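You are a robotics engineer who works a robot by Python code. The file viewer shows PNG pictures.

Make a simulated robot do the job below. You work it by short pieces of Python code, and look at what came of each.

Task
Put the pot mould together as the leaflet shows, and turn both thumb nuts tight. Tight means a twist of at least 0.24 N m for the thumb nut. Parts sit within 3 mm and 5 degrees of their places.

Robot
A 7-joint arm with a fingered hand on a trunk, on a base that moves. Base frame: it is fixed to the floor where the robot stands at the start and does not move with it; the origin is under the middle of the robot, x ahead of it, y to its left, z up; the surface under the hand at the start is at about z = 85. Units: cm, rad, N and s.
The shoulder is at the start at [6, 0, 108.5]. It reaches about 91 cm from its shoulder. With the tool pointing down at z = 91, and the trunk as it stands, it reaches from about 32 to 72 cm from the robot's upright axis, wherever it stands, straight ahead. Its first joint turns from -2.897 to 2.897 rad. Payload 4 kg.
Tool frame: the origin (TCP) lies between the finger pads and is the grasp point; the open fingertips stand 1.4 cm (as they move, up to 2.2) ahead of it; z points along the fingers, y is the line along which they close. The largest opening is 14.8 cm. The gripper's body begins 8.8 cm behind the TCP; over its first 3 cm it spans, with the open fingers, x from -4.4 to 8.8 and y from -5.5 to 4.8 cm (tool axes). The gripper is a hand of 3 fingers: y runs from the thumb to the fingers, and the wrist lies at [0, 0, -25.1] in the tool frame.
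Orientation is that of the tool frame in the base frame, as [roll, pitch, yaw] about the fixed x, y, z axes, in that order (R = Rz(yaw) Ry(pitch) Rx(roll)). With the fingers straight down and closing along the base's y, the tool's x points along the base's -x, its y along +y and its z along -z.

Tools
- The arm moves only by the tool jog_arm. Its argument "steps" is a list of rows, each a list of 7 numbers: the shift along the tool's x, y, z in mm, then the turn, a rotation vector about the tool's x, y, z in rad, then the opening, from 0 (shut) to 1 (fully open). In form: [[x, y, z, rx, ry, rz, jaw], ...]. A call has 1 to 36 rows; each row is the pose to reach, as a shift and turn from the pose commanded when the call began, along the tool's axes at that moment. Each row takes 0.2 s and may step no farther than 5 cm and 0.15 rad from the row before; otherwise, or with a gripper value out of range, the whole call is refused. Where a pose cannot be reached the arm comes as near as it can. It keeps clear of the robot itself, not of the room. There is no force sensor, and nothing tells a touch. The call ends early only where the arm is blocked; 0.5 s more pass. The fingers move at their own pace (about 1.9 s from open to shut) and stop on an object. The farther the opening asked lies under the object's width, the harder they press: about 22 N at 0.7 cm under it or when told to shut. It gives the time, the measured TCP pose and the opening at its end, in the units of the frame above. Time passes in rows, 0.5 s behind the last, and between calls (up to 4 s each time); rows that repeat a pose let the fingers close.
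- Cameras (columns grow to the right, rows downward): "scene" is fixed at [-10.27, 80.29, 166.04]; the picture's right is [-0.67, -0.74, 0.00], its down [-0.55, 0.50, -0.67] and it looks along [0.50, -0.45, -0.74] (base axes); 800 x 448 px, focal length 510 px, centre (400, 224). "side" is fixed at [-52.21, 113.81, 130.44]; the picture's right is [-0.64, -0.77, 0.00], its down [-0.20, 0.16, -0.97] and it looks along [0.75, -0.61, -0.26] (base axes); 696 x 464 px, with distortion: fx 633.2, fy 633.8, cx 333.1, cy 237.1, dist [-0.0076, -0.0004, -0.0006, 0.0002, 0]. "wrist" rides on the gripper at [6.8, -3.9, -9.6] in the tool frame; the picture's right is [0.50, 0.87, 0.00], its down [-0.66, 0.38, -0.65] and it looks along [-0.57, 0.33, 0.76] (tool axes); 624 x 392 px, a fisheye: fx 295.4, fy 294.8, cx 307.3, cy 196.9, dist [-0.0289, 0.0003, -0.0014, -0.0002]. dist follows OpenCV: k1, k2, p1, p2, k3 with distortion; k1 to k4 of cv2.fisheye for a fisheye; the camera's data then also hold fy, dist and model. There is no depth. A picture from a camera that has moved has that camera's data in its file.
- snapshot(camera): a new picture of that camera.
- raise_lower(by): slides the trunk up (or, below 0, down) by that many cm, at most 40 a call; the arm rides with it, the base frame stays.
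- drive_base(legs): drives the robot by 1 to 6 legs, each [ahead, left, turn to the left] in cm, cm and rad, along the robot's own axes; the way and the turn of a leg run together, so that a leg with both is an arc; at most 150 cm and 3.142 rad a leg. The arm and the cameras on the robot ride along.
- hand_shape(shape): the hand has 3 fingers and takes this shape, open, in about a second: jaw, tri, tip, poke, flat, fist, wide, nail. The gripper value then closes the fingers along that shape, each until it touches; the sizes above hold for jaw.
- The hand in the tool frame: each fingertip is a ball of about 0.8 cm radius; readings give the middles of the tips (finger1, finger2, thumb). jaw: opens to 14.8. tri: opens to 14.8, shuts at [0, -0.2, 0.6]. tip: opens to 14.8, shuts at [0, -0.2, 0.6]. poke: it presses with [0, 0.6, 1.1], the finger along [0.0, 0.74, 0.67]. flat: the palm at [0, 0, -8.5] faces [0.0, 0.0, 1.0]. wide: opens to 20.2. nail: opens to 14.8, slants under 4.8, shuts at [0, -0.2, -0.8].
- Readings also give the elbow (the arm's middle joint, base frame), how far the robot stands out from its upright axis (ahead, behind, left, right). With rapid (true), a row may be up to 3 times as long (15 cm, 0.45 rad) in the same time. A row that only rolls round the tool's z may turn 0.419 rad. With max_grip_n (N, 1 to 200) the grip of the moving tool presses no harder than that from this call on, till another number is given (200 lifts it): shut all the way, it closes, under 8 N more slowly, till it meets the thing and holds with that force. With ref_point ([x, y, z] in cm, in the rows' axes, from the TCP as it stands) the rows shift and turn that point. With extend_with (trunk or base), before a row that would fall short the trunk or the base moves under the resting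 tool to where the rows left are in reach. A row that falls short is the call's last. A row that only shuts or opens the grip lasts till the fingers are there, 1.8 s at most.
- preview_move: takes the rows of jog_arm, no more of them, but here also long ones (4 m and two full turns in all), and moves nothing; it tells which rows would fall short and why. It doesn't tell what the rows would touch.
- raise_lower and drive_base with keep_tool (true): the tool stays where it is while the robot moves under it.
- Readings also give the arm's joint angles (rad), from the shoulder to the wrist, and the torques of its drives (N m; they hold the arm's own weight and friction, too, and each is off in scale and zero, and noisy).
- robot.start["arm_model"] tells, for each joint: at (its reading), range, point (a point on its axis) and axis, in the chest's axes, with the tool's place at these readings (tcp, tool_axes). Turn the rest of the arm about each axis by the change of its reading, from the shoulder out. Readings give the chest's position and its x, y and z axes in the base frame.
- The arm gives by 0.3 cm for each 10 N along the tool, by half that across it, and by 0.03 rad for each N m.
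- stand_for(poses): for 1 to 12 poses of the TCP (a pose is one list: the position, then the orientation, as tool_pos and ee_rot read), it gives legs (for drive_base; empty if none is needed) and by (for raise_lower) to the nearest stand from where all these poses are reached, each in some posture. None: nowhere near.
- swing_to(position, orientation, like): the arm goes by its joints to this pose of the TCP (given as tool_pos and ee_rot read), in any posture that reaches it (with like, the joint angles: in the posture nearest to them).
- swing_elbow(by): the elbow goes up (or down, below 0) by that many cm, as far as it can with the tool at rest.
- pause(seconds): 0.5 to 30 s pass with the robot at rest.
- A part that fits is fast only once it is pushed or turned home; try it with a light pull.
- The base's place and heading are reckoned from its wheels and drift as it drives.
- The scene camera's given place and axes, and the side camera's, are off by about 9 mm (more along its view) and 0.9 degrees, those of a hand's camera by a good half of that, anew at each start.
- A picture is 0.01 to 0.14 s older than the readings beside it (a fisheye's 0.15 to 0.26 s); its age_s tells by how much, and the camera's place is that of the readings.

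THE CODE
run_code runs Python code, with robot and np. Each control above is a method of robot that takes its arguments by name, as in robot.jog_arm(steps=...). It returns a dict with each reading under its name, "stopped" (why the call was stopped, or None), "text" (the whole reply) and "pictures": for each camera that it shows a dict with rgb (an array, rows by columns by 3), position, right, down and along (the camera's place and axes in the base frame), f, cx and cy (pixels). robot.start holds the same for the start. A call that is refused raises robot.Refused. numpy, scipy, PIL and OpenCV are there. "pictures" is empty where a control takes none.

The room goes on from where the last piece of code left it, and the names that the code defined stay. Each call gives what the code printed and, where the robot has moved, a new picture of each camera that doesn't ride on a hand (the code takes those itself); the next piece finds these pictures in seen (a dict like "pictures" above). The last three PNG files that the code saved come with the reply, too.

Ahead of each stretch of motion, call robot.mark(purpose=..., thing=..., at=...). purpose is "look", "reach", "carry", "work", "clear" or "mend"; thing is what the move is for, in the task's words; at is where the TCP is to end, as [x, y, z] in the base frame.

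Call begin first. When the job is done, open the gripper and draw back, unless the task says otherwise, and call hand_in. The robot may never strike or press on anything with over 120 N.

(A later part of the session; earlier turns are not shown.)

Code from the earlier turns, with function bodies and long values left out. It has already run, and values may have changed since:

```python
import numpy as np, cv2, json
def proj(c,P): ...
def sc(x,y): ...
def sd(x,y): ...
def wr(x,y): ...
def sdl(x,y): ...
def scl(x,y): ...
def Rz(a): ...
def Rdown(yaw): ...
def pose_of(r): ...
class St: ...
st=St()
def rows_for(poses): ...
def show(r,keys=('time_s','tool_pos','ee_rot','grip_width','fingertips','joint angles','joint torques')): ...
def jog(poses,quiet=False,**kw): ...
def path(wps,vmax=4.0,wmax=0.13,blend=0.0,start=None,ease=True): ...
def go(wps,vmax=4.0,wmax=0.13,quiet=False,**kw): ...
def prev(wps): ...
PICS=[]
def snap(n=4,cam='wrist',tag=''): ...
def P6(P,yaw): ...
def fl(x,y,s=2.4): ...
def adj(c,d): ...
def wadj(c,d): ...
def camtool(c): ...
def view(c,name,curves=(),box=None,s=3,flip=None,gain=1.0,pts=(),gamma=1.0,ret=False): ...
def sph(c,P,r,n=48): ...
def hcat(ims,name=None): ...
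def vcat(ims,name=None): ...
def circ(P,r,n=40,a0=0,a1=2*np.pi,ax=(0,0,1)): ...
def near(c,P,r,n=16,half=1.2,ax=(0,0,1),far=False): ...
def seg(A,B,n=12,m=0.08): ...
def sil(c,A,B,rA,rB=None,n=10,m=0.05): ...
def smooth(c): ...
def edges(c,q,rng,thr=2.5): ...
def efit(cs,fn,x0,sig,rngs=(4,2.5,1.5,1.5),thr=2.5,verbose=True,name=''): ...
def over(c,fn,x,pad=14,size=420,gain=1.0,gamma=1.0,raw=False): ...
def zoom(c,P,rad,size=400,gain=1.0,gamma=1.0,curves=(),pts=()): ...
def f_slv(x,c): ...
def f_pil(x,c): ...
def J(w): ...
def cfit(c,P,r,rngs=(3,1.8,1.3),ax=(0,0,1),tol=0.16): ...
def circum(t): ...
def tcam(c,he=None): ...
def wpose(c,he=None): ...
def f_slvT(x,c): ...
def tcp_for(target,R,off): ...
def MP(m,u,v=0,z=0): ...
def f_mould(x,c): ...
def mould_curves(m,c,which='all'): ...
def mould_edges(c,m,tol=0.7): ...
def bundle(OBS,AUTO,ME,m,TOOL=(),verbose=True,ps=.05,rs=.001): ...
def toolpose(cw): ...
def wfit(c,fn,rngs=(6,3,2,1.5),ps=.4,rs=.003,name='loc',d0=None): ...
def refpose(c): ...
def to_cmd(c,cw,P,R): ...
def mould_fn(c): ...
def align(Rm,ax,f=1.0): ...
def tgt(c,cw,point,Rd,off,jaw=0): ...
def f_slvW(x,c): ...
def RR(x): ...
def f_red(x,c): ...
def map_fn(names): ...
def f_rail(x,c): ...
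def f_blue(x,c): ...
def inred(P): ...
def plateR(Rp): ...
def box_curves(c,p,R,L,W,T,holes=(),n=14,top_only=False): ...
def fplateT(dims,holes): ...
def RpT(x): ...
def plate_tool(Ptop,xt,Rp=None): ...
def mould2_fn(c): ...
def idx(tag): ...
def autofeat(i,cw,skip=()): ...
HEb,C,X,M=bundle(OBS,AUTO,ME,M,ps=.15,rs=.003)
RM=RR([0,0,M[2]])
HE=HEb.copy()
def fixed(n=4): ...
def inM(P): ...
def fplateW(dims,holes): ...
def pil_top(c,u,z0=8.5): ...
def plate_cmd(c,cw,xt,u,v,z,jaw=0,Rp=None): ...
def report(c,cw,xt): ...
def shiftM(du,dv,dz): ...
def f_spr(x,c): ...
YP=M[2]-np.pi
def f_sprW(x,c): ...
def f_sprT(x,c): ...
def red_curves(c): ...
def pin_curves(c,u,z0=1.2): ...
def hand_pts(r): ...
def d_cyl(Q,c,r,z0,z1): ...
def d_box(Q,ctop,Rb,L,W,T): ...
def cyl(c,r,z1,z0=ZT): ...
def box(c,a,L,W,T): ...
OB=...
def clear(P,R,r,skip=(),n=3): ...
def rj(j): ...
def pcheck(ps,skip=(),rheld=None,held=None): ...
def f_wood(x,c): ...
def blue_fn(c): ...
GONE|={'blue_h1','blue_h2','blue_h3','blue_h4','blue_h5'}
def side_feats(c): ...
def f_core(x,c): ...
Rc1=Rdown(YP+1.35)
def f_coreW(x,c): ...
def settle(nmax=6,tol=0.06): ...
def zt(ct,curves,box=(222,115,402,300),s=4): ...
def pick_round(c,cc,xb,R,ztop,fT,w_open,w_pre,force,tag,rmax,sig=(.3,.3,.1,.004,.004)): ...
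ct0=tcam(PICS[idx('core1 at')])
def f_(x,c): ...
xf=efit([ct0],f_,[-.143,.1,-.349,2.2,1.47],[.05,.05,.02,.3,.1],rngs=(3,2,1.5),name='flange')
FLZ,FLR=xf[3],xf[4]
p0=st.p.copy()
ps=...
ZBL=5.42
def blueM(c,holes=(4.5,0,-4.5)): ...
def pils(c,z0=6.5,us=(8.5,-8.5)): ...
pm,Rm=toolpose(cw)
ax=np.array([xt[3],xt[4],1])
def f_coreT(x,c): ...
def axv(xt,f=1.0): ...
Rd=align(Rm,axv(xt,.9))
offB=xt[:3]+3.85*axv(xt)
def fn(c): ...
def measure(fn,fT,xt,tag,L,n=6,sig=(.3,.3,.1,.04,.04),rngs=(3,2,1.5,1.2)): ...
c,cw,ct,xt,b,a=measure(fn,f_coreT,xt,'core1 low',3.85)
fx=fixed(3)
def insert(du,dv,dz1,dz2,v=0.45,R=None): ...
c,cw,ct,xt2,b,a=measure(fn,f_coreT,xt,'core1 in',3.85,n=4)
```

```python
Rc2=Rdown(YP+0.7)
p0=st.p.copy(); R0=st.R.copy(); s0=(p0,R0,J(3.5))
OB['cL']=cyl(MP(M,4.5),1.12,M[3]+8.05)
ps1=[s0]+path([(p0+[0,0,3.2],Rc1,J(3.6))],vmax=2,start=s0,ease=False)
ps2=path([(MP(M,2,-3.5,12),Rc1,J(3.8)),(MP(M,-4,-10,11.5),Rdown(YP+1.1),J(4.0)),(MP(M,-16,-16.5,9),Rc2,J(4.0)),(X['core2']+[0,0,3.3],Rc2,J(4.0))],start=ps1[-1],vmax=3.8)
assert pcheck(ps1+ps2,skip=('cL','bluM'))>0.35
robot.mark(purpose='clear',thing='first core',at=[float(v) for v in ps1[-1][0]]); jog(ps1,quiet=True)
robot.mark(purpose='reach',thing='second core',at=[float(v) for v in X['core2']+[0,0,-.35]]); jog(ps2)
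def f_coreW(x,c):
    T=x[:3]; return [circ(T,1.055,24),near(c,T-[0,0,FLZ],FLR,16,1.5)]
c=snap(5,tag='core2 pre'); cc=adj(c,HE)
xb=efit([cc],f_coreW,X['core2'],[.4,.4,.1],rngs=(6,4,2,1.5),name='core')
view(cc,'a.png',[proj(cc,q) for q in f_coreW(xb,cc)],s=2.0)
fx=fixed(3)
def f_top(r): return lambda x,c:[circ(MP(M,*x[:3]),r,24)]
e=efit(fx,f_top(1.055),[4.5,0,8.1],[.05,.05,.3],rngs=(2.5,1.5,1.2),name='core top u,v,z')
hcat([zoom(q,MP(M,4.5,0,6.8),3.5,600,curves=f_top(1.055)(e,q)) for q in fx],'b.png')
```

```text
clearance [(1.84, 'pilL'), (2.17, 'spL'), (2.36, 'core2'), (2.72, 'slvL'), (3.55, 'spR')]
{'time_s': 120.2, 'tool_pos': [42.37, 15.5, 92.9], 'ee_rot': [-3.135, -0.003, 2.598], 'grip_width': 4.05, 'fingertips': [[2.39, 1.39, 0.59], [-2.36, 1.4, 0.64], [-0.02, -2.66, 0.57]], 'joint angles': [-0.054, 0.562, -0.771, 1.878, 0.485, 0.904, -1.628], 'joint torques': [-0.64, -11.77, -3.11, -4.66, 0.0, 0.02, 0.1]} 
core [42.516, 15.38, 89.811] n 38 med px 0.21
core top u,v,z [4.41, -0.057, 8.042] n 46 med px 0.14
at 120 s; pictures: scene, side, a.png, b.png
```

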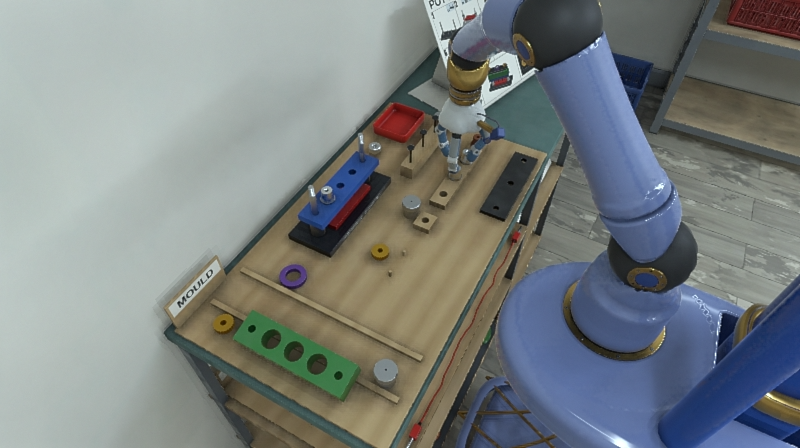

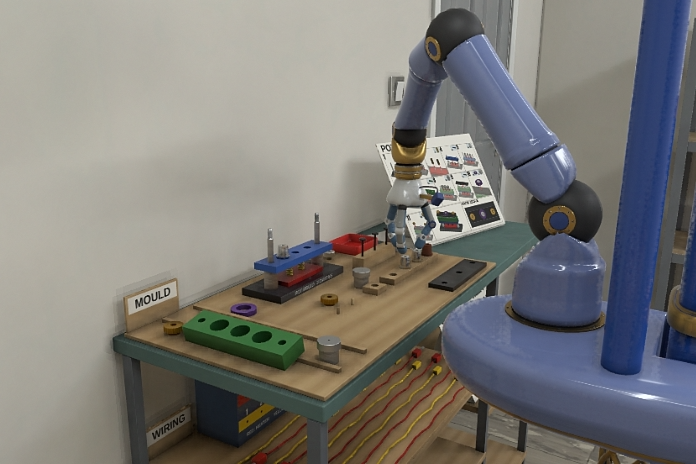

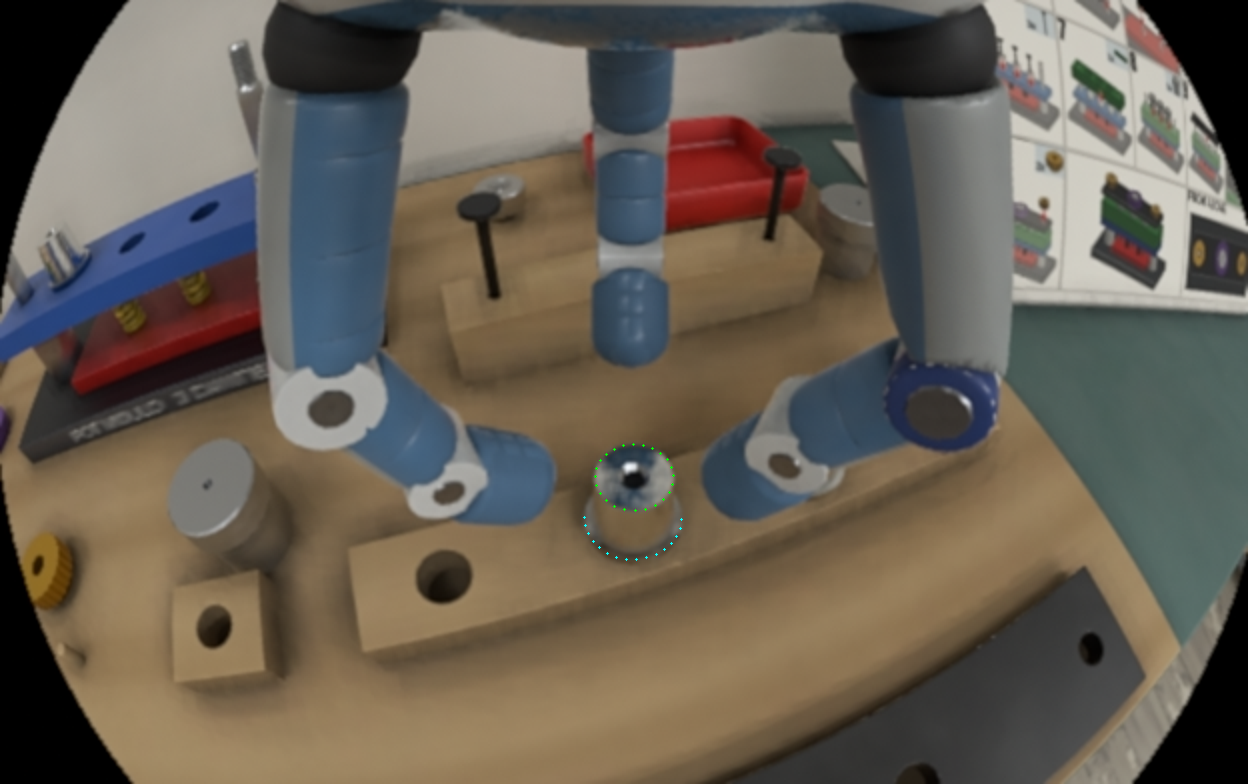

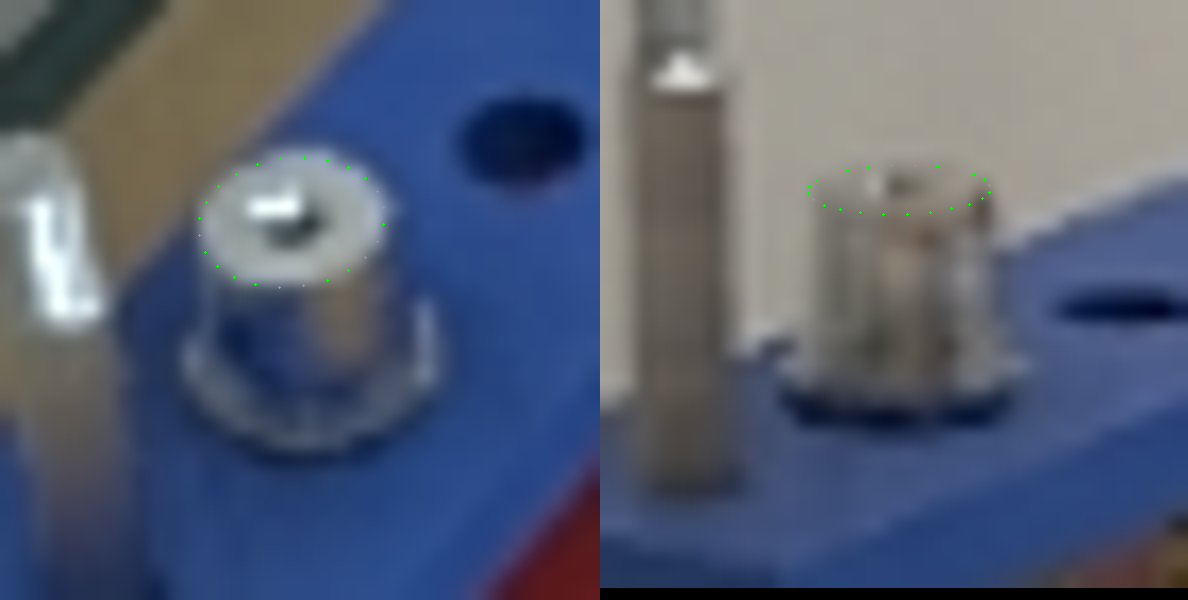

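```python
CC=np.array([-0.05,0.15])
def f_coreT0(x,c): return f_coreT(x,c)[:2]
xt,ims=pick_round(c,cc,xb,Rc2,-0.35,f_coreT0,3.8,3.2,12,'core2',1.85)
robot.mark(purpose='carry',thing='second core',at=[float(v) for v in MP(M,-4.5,0,7.7)])
OB.pop('core2'); GONE.add('core2')
p0=st.p.copy()
ps=path([(p0+[0,0,2.2],st.R,0)],vmax=0.8,ease=False)
ps+=path([(p0+[0,0,6],Rc2,0),(MP(M,-7,-10,12),Rc2,0),(MP(M,-3.5,-4,12.6),Rc2,0),(MP(M,-4.5,0,12.0),Rc2,0)],vmax=3.2,start=ps[-1])
assert pcheck(ps,rheld=1.6,held=(np.array([[0,0,2.4]]),1.4),skip=('crack','board'))>0.4
jog(ps)
def fn(c): return blueM(c,(0,-4.5))+pils(c)+f_top(1.055)([4.47,-.02,8.04],c)
c,cw,ct,xt,b,a=measure(fn,f_coreT,xt,'core2 over',3.85)
pm,Rm=toolpose(cw); Rd=align(Rm,axv(xt,.7)); offB=xt[:3]+3.85*axv(xt)
ims.append(zt(ct,f_coreT(xt,ct))); hcat(ims,'b.png')
assert abs(b[0]+4.5)<.6 and abs(b[1])<.6
jog(path([tgt(c,cw,MP(M,-4.5,0,ZBL+0.5),Rd,offB)],vmax=1.3))
def fn(c): return blueM(c,(0,))+pils(c)+f_top(1.055)([4.47,-.02,8.04],c)
c,cw,ct,xt,b,a=measure(fn,f_coreT,xt,'core2 low',3.85)
view(cw,'a.png',[proj(cw,q) for q in fn(cw)+[circ(MP(M,-4.5,0,ZBL),.8)]]+[proj(ct,q) for q in f_coreT(xt,ct)],(100,100,450,392),4.2)
```

```text
in tool [-0.014, 0.314, -0.347, -0.005, 0.004] n 42 med px 0.19
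{'time_s': 123.3, 'tool_pos': [42.41, 15.48, 89.39], 'ee_rot': [-3.135, -0.003, 2.598], 'grip_width': 1.73, 'fingertips': [[1.43, 0.81, 0.63], [-1.53, 0.79, 0.61], [0.03, -1.6, 0.58]], 'joint angles': [-0.005, 0.623, -0.71, 1.902, 0.539, 0.82, -1.67], 'joint torques': [-0.02, -12.4, -3.35, -4.83, 0.03, 0.04, 0.07]} 
in tool [-0.07, 0.1, -0.389, -0.017, 0.005] n 41 med px 0.10
clearance [(1.52, 'pilR'), (2.7, 'core3'), (2.8, 'bluM'), (4.15, 'ej2'), (4.49, 'spR')]
{'time_s': 126.6, 'tool_pos': [53.84, 34.91, 99.48], 'ee_rot': [-3.135, -0.003, 2.598], 'grip_width': 1.77, 'fingertips': [[1.41, 0.81, 0.41], [-1.53, 0.79, 0.61], [-0.04, -1.51, 0.44]], 'joint angles': [-0.248, 0.778, -0.716, 1.257, 0.496, 1.288, -1.134], 'joint torques': [-0.53, -16.65, -3.83, -5.78, 0.09, 0.01, 0.04]} 
loc shift [-0.1   0.18 -0.  ] rot [-1.26  1.23  0.09] n 161 med px 0.11 tcp(map) [53.75 34.94 99.36]
in tool [-0.144, 0.123, -0.412, 0.014, 0.001] n 53 med px 0.23
top [-4.27  0.07 12.41] bottom [-4.24  0.01  8.56] axis [  8.86 -17.36]
{'time_s': 127.9, 'tool_pos': [53.83, 34.49, 96.78], 'ee_rot': [3.142, 0.009, 2.597], 'grip_width': 1.77, 'fingertips': [[1.41, 0.81, 0.41], [-1.51, 0.94, 0.57], [-0.04, -1.51, 0.44]], 'joint angles': [-0.246, 0.792, -0.698, 1.314, 0.506, 1.206, -1.155], 'joint torques': [-0.43, -16.72, -4.13, -5.7, -0.01, -0.06, 0.04]} 
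loc shift [0.06 0.07 0.04] rot [ 0.57 -0.73  0.68] n 149 med px 0.14 tcp(map) [53.92 34.58 96.65]
in tool [-0.133, 0.152, -0.424, 0.018, -0.006] n 54 med px 0.25
top [-4.64  0.13  9.72] bottom [-4.62  0.1   5.86] axis [ 3.87 -8.99]
at 128 s; pictures: scene, side, a.png
```

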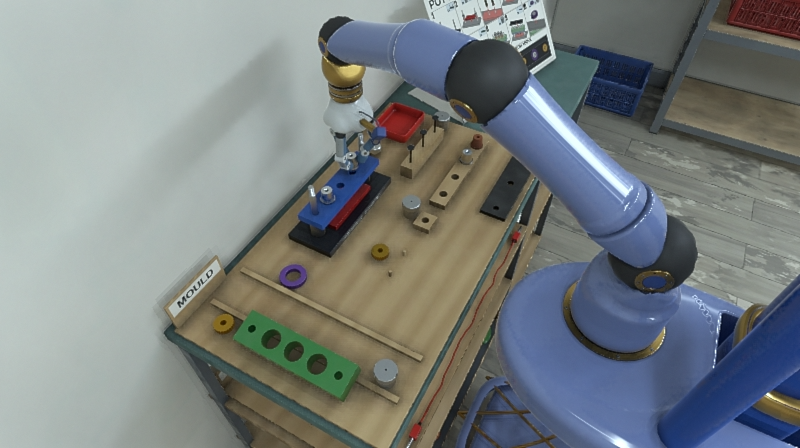

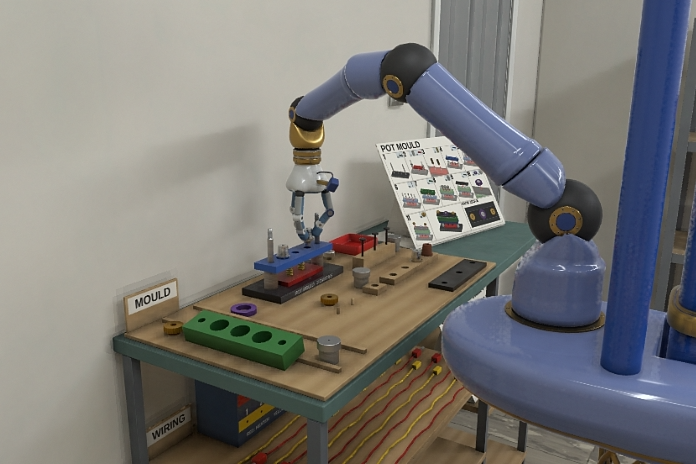

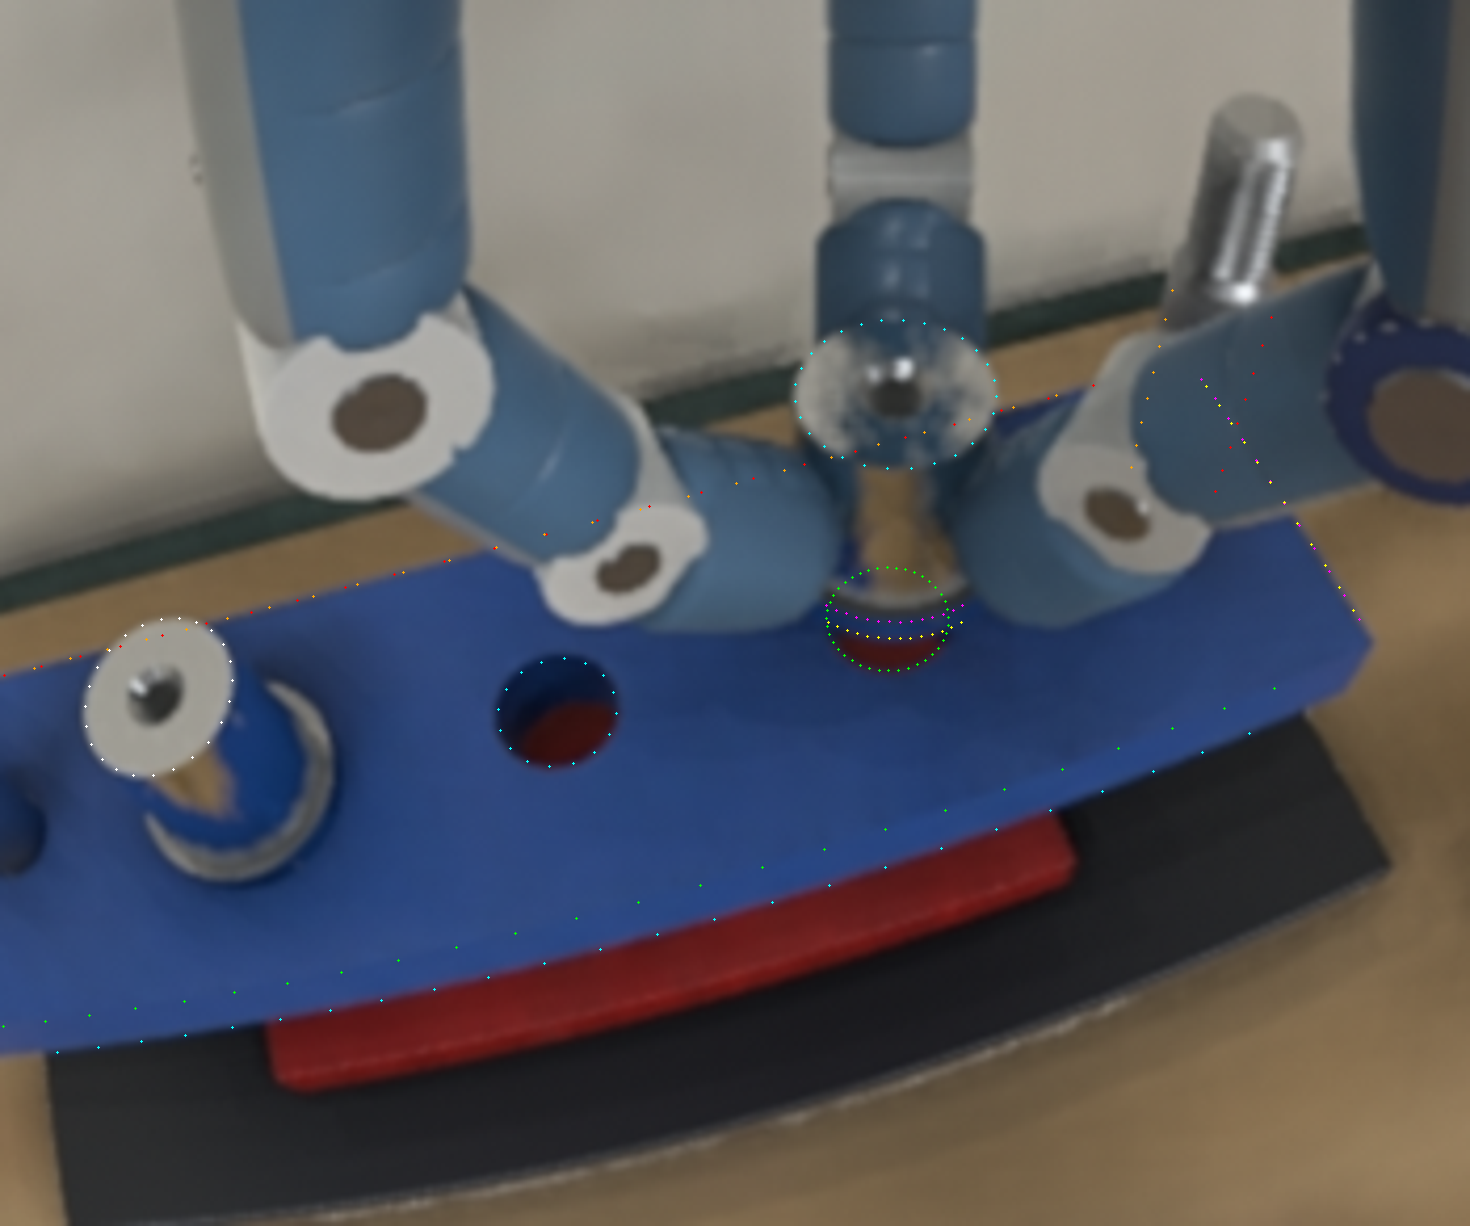

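```python
insert((-4.5-b[0])*.8,-b[1]*.8,0.15,b[2]+1.25-ZBL)
c,cw,ct,xt2,b,a=measure(fn,f_coreT0,xt,'core2 in',3.85,n=4)
view(cw,'a.png',[proj(ct,q) for q in f_coreT(xt2,ct)],(100,100,450,392),3)
```

```text
{'time_s': 129.1, 'tool_pos': [53.66, 34.58, 95.1], 'ee_rot': [3.142, 0.009, 2.597], 'grip_width': 1.77, 'fingertips': [[1.41, 0.81, 0.41], [-1.51, 0.94, 0.57], [-0.04, -1.51, 0.44]], 'joint angles': [-0.248, 0.806, -0.684, 1.34, 0.515, 1.166, -1.161], 'joint torques': [-0.25, -16.82, -3.85, -5.47, 0.04, 0.0, 0.03]} 
loc shift [-0.04  0.07  0.15] rot [ 1.51 -3.29 -0.44] n 145 med px 0.24 tcp(map) [53.78 34.66 95.22]
in tool [-0.114, 0.143, -0.444, 0.015, 0.001] n 41 med px 0.12
top [-4.51 -0.    8.31] bottom [-4.49  0.    4.46] axis [6.16 0.85]
at 129 s; pictures: scene, side, a.png
```

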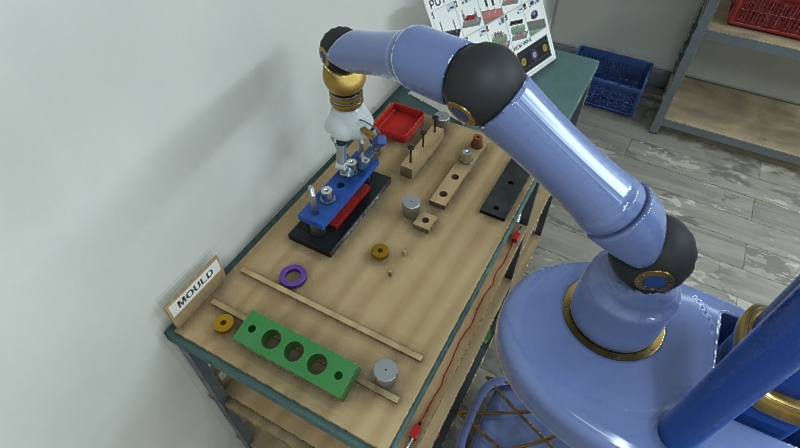

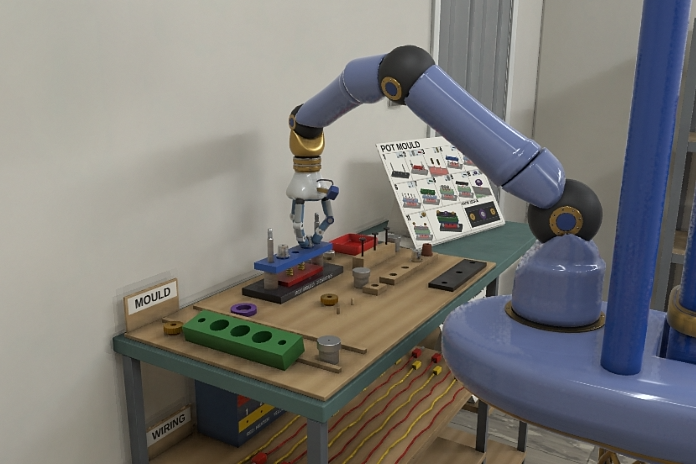

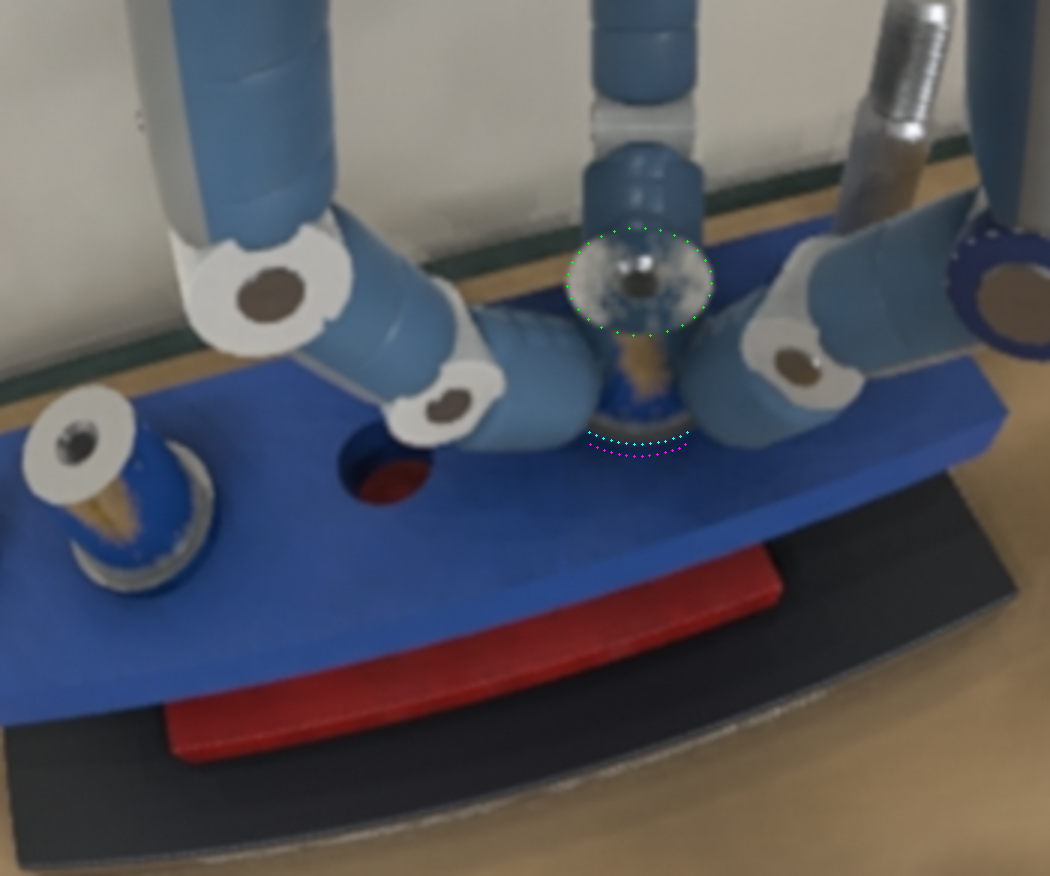

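```python
Rc3=Rdown(YP+1.1)
p0=st.p+[0,0,-.12]; R0=st.R.copy(); s0=(p0,R0,J(3.5))
OB['cR']=cyl(MP(M,-4.5),1.12,M[3]+8.05)
ps1=[(p0,R0,0),s0]+path([(p0+[0,0,3.2],Rc2,J(3.6))],vmax=2,start=s0,ease=False)
ps2=path([(MP(M,-3.5,-4,12),Rc2,J(3.8)),(MP(M,-8,-12,11.5),Rdown(YP+.85),J(3.8)),(MP(M,-22,-17,9),Rc3,J(3.8)),(X['core3']+[0,0,3.3],Rc3,J(3.8))],start=ps1[-1],vmax=3.8)
assert pcheck(ps1+ps2,skip=('cR','bluM'))>0.35
robot.mark(purpose='clear',thing='second core',at=[float(v) for v in ps1[-1][0]]); jog(ps1,quiet=True)
robot.mark(purpose='reach',thing='third core',at=[float(v) for v in X['core3']+[0,0,-.15]]); jog(ps2)
c=snap(5,tag='core3 pre'); cc=adj(c,HE)
xb=efit([cc],f_coreW,X['core3'],[.4,.4,.1],rngs=(6,4,2,1.5),name='core')
assert np.linalg.norm(xb-X['core3'])<0.6
fx=fixed(3); e=efit(fx,f_top(1.055),[-4.5,0,8.1],[.05,.05,.3],rngs=(2.5,1.5,1.2),name='core2 top u,v,z')
xt,ims=pick_round(c,cc,xb,Rc3,-0.15,f_coreT0,3.7,3.2,12,'core3',1.85)
robot.mark(purpose='carry',thing='third core',at=[float(v) for v in MP(M,0,0,7.9)])
OB.pop('core3'); GONE.add('core3')
p0=st.p.copy(); Rc3b=Rdown(YP+1.07)
ps=path([(p0+[0,0,2.2],st.R,0)],vmax=0.8,ease=False)
ps+=path([(p0+[0,0,6],Rc3,0),(MP(M,-5,-12,12.3),Rc3b,0),(MP(M,0,-5,12.8),Rc3b,0),(MP(M,0,0,12.2),Rc3b,0)],vmax=3.2,start=ps[-1])
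assert pcheck(ps,rheld=1.6,held=(np.array([[0,0,2.6]]),1.4),skip=('crack','board'))>0.4
jog(ps)
def tops(c,us): return [circ(MP(M,u,0,8.04),1.055,24) for u in us]
def fn(c): return blueM(c,(0,))+pils(c)+tops(c,(4.5,-4.5))
c,cw,ct,xt,b,a=measure(fn,f_coreT,xt,'core3 over',3.85)
pm,Rm=toolpose(cw); Rd=align(Rm,axv(xt,.7)); offB=xt[:3]+3.85*axv(xt)
ims.append(zt(ct,f_coreT(xt,ct))); hcat(ims,'b.png')
assert abs(b[0])<.6 and abs(b[1])<.6
jog(path([tgt(c,cw,MP(M,0,0,ZBL+0.5),Rd,offB)],vmax=1.3))
def fn(c): return blueM(c,())+pils(c)+[near(c,MP(M,u,0,8.04-FLZ),FLR,12,1.2) for u in(4.5,-4.5)]+[near(c,MP(M,0,0,ZBL),.81,10,.8)]
c,cw,ct,xt,b,a=measure(fn,f_coreT,xt,'core3 low',3.85)
view(cw,'a.png',[proj(cw,q) for q in fn(cw)]+[proj(ct,q) for q in f_coreT(xt,ct)],(130,100,490,392),4.2)
```

```text
clearance [(1.36, 'pilR'), (2.26, 'spR'), (2.31, 'core3'), (2.63, 'slvR'), (2.88, 'cL')]
{'time_s': 133.5, 'tool_pos': [44.23, 9.95, 92.99], 'ee_rot': [3.14, 0.001, 3.001], 'grip_width': 3.84, 'fingertips': [[2.3, 1.43, 0.6], [-2.31, 1.35, 0.57], [-0.05, -2.7, 0.56]], 'joint angles': [0.148, 0.62, -0.691, 1.745, 0.475, 0.951, -2.114], 'joint torques': [-0.66, -13.42, -3.46, -5.06, 0.03, -0.02, 0.11]} 
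core [44.396, 9.771, 89.933] n 24 med px 0.48
core2 top u,v,z [-4.532, -0.028, 8.042] n 43 med px 0.17
in tool [-0.199, 0.207, 0.071, -0.002, 0.001] n 29 med px 0.22
{'time_s': 136.3, 'tool_pos': [44.46, 9.67, 89.89], 'ee_rot': [-3.142, 0.003, 3.001], 'grip_width': 1.78, 'fingertips': [[1.48, 0.86, 0.55], [-1.27, 0.79, 0.67], [-0.01, -1.58, 0.5]], 'joint angles': [0.182, 0.672, -0.648, 1.761, 0.511, 0.88, -2.138], 'joint torques': [0.14, -13.75, -3.54, -4.59, -0.05, 0.04, 0.03]} 
in tool [-0.089, 0.159, 0.319, -0.065, 0.044] n 42 med px 0.41
clearance [(1.92, 'pot'), (2.32, 'cL'), (2.32, 'cR'), (2.8, 'bluM'), (3.76, 'ej2')]
{'time_s': 140.2, 'tool_pos': [52.31, 39.13, 99.66], 'ee_rot': [-3.136, -0.005, 2.967], 'grip_width': 1.89, 'fingertips': [[1.56, 0.8, 0.52], [-1.36, 0.79, 0.46], [0.03, -1.52, 0.51]], 'joint angles': [-0.298, 0.744, -0.644, 1.274, 0.436, 1.269, -1.395], 'joint torques': [0.53, -16.59, -3.25, -5.96, 0.05, 0.08, 0.05]} 
loc shift [ 0.09  0.05 -0.03] rot [0.68 0.53 0.58] n 170 med px 0.18 tcp(map) [52.43 39.05 99.61]
in tool [-0.103, 0.234, 0.356, -0.052, 0.011] n 53 med px 0.21
top [ 0.23  0.16 11.89] bottom [0.16 0.33 8.04] axis [-17.58  43.11]
{'time_s': 141.3, 'tool_pos': [52.13, 38.65, 97.49], 'ee_rot': [-3.133, -0.032, 2.969], 'grip_width': 1.88, 'fingertips': [[1.56, 0.8, 0.52], [-1.3, 0.64, 0.53], [0.03, -1.52, 0.51]], 'joint angles': [-0.279, 0.771, -0.625, 1.286, 0.445, 1.253, -1.407], 'joint torques': [-0.35, -16.87, -3.49, -5.49, -0.02, 0.06, 0.03]} 
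loc shift [ 0.19  0.07 -0.03] rot [ 4.46 -1.2  -1.66] n 132 med px 0.18 tcp(map) [52.3  38.76 97.41]
in tool [-0.115, 0.222, 0.358, -0.047, 0.019] n 51 med px 0.12
top [-0.01 -0.06  9.69] bottom [0.01 0.02 5.84] axis [ 6.2 21.2]
at 141 s; pictures: scene, side, a.png
```

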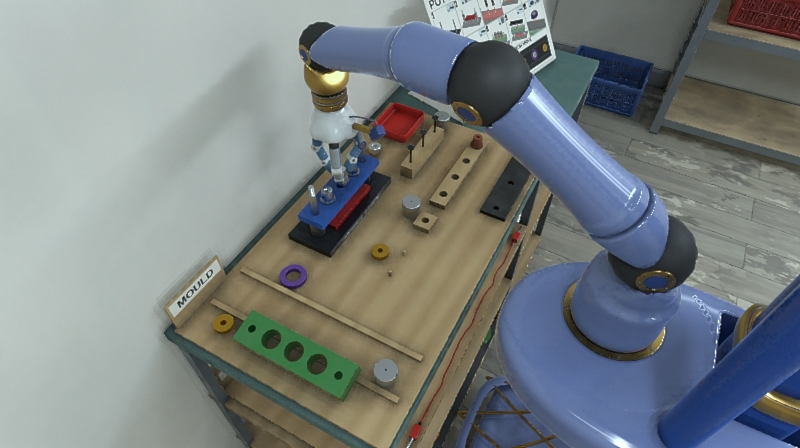

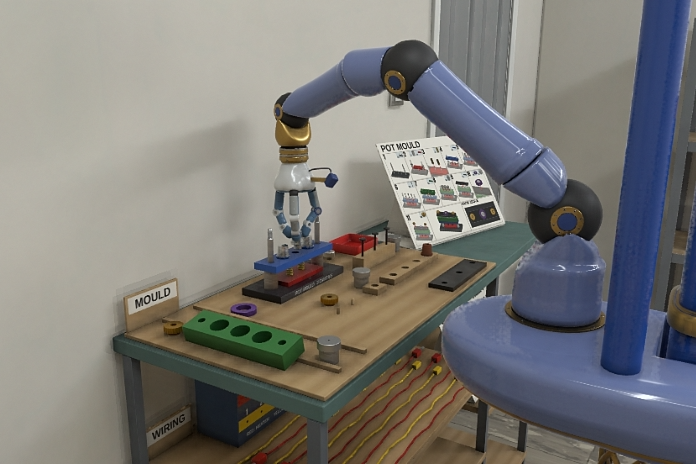

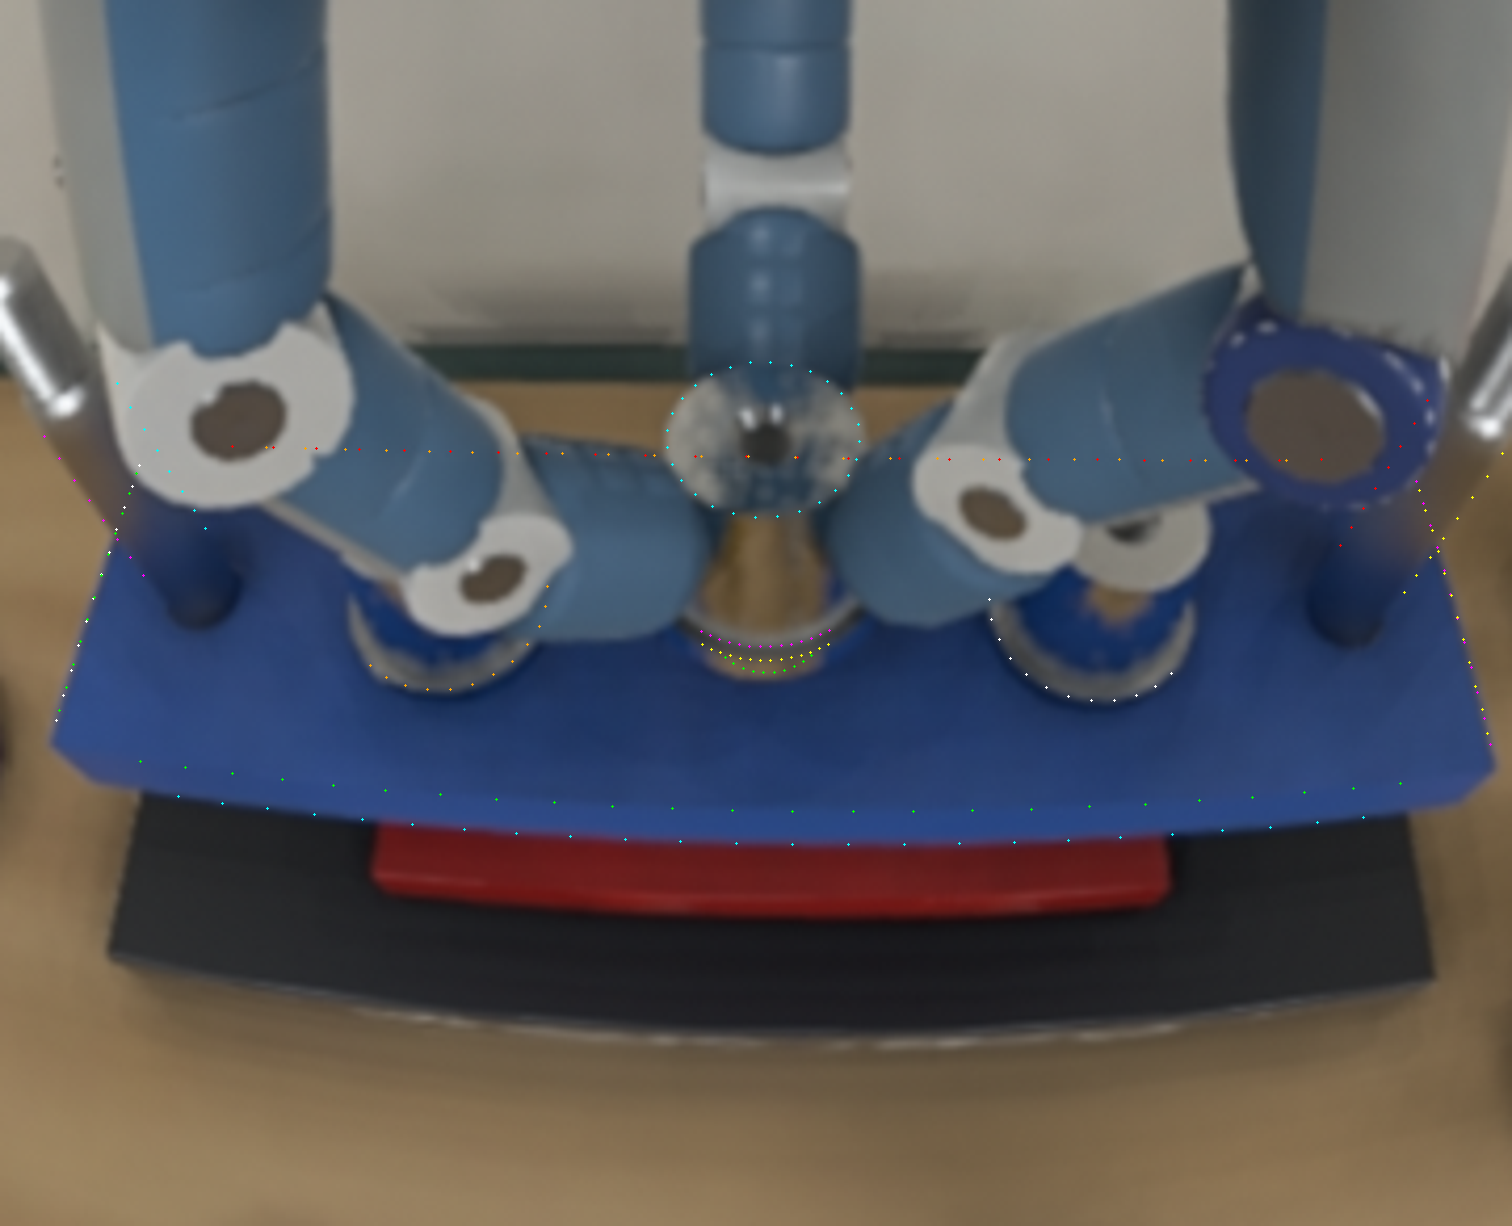

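```python
xt=efit([ct],f_coreT,[-.11,.22,.33,0.05,-.03],[.3,.3,.1,.04,.04],rngs=(2,1.5,1.2),name='in tool')
pm,Rm=toolpose(cw); b=inM(pm+Rm@(xt[:3]+3.85*axv(xt))); a=RM.T@Rm@axv(xt); a[1]*=-1
print('top',inM(pm+Rm@xt[:3]),'bottom',b,'axis',a[:2]*1000)
i1=zt(ct,f_coreT(xt,ct),(262,150,362,280),7)
ct0=tcam(PICS[idx('core3 grip')]); x0=efit([ct0],f_coreT0,[-.1,.16,.3,0.0,0],[.3,.3,.1,.04,.04],rngs=(2,1.5,1.2),name='at grip')
hcat([zt(ct0,f_coreT0(x0,ct0),(262,150,362,280),7),i1],'a.png')
fx=fixed(3); hcat([zoom(q,MP(M,0,0,6.5),3,600,curves=[circ(MP(M,0,0,ZBL),.8),circ(MP(M,*b),.74)]) for q in fx],'b.png')
```

```text
in tool [0.057, 0.112, 0.087, 0.031, -0.039] n 53 med px 0.27
top [-0.03 -0.25  9.97] bottom [-0.05 -0.54  6.13] axis [ -6.82 -75.27]
at grip [0.083, 0.063, 0.095, -0.007, 0.0] n 42 med px 0.24
at 141 s; pictures: a.png, b.png
```

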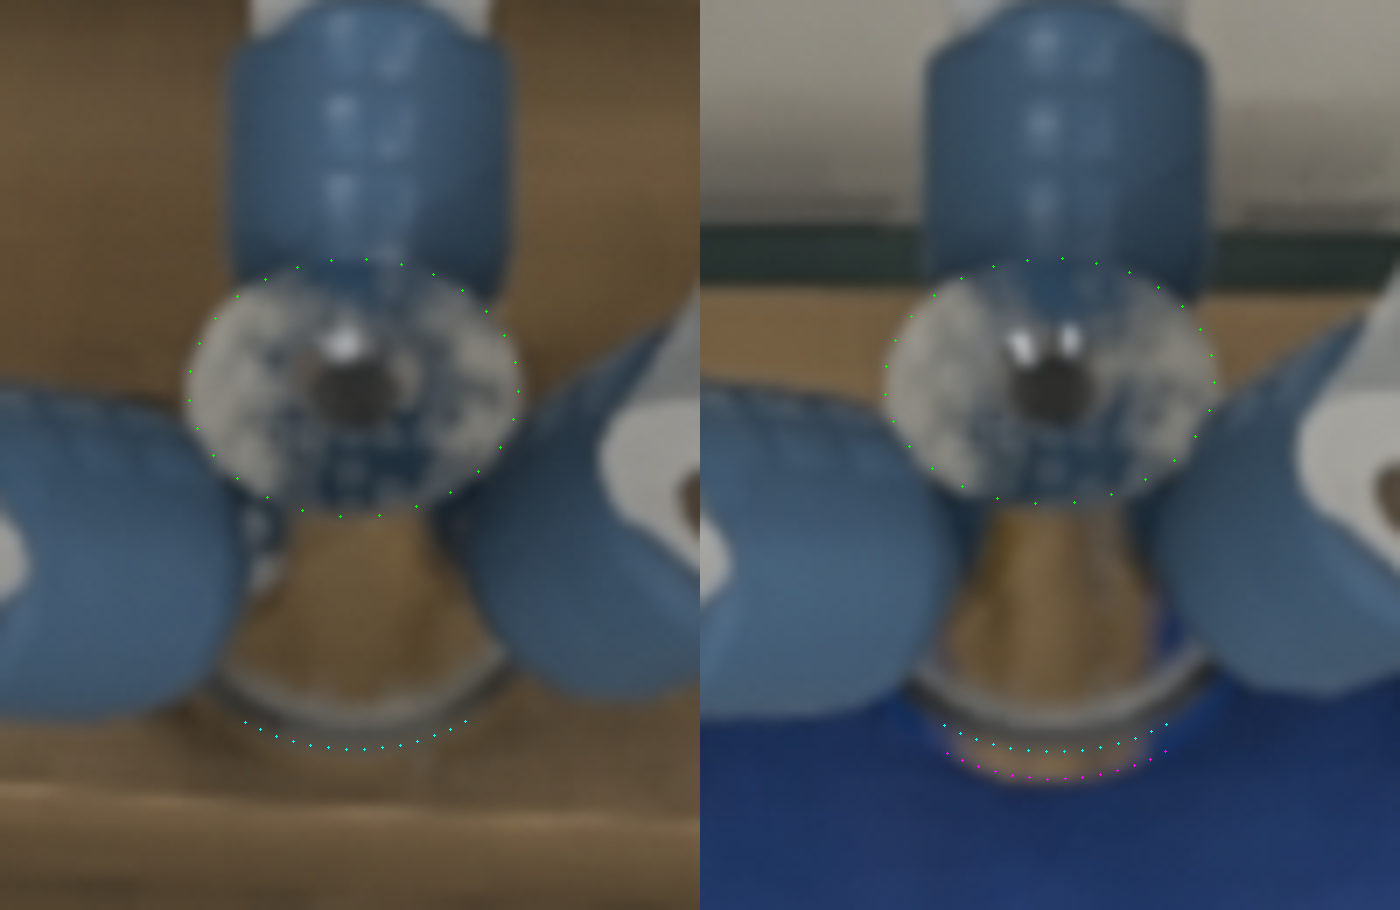

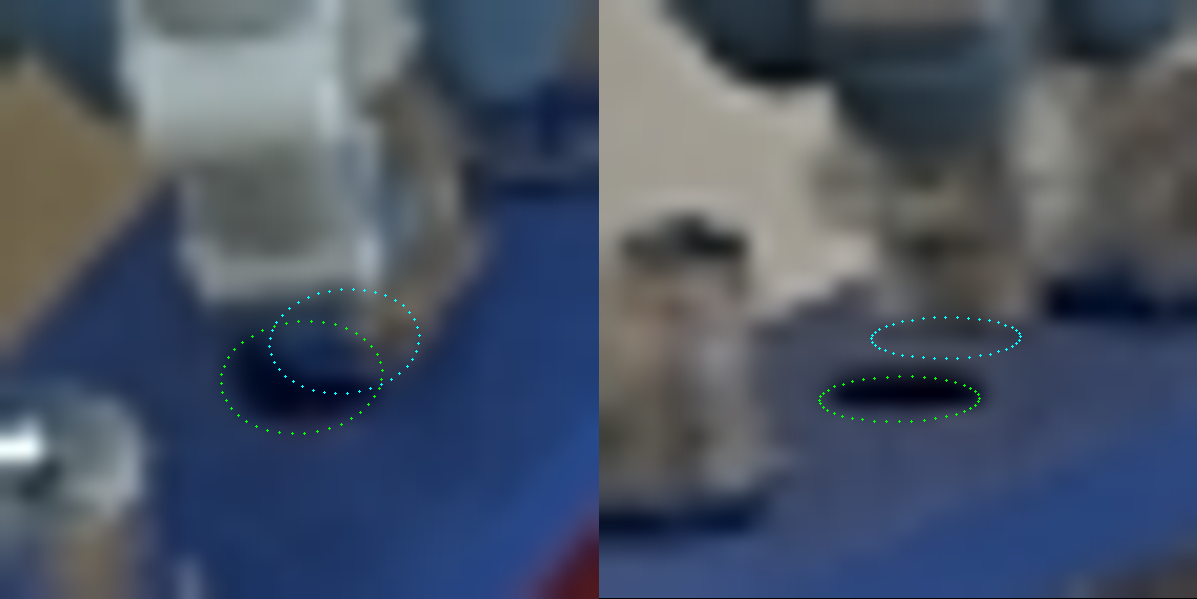

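```python
Rd=align(Rm,axv(xt,.75)); offB=xt[:3]+3.85*axv(xt)
jog(path([tgt(c,cw,MP(M,0,0,ZBL+0.4),Rd,offB)],vmax=0.4))
c,cw,ct,xt,b,a=measure(fn,f_coreT,xt,'core3 low2',3.85,rngs=(2,1.5,1.2))
view(cw,'a.png',[proj(cw,q) for q in fn(cw)]+[proj(ct,q) for q in f_coreT(xt,ct)],(200,130,420,320),5)
fx=fixed(3); hcat([zoom(q,MP(M,0,0,6.5),3,600,curves=[circ(MP(M,0,0,ZBL),.8),circ(MP(M,*b),.74)]) for q in fx],'b.png')
```

```text
{'time_s': 141.9, 'tool_pos': [52.36, 38.95, 97.17], 'ee_rot': [3.118, 0.017, 2.969], 'grip_width': 1.88, 'fingertips': [[1.56, 0.8, 0.52], [-1.3, 0.64, 0.53], [0.03, -1.52, 0.51]], 'joint angles': [-0.295, 0.737, -0.621, 1.361, 0.459, 1.159, -1.424], 'joint torques': [0.28, -16.23, -3.25, -6.3, 0.08, 0.0, 0.09]} 
loc shift [-0.02  0.09  0.09] rot [ 2.85 -2.58  0.76] n 139 med px 0.16 tcp(map) [52.34 38.94 97.18]
in tool [0.121, 0.063, 0.011, 0.02, -0.02] n 52 med px 0.12
top [ 0.11 -0.24  9.81] bottom [ 0.14 -0.23  5.96] axis [5.93 2.98]
at 142 s; pictures: scene, side, a.png, b.png
```

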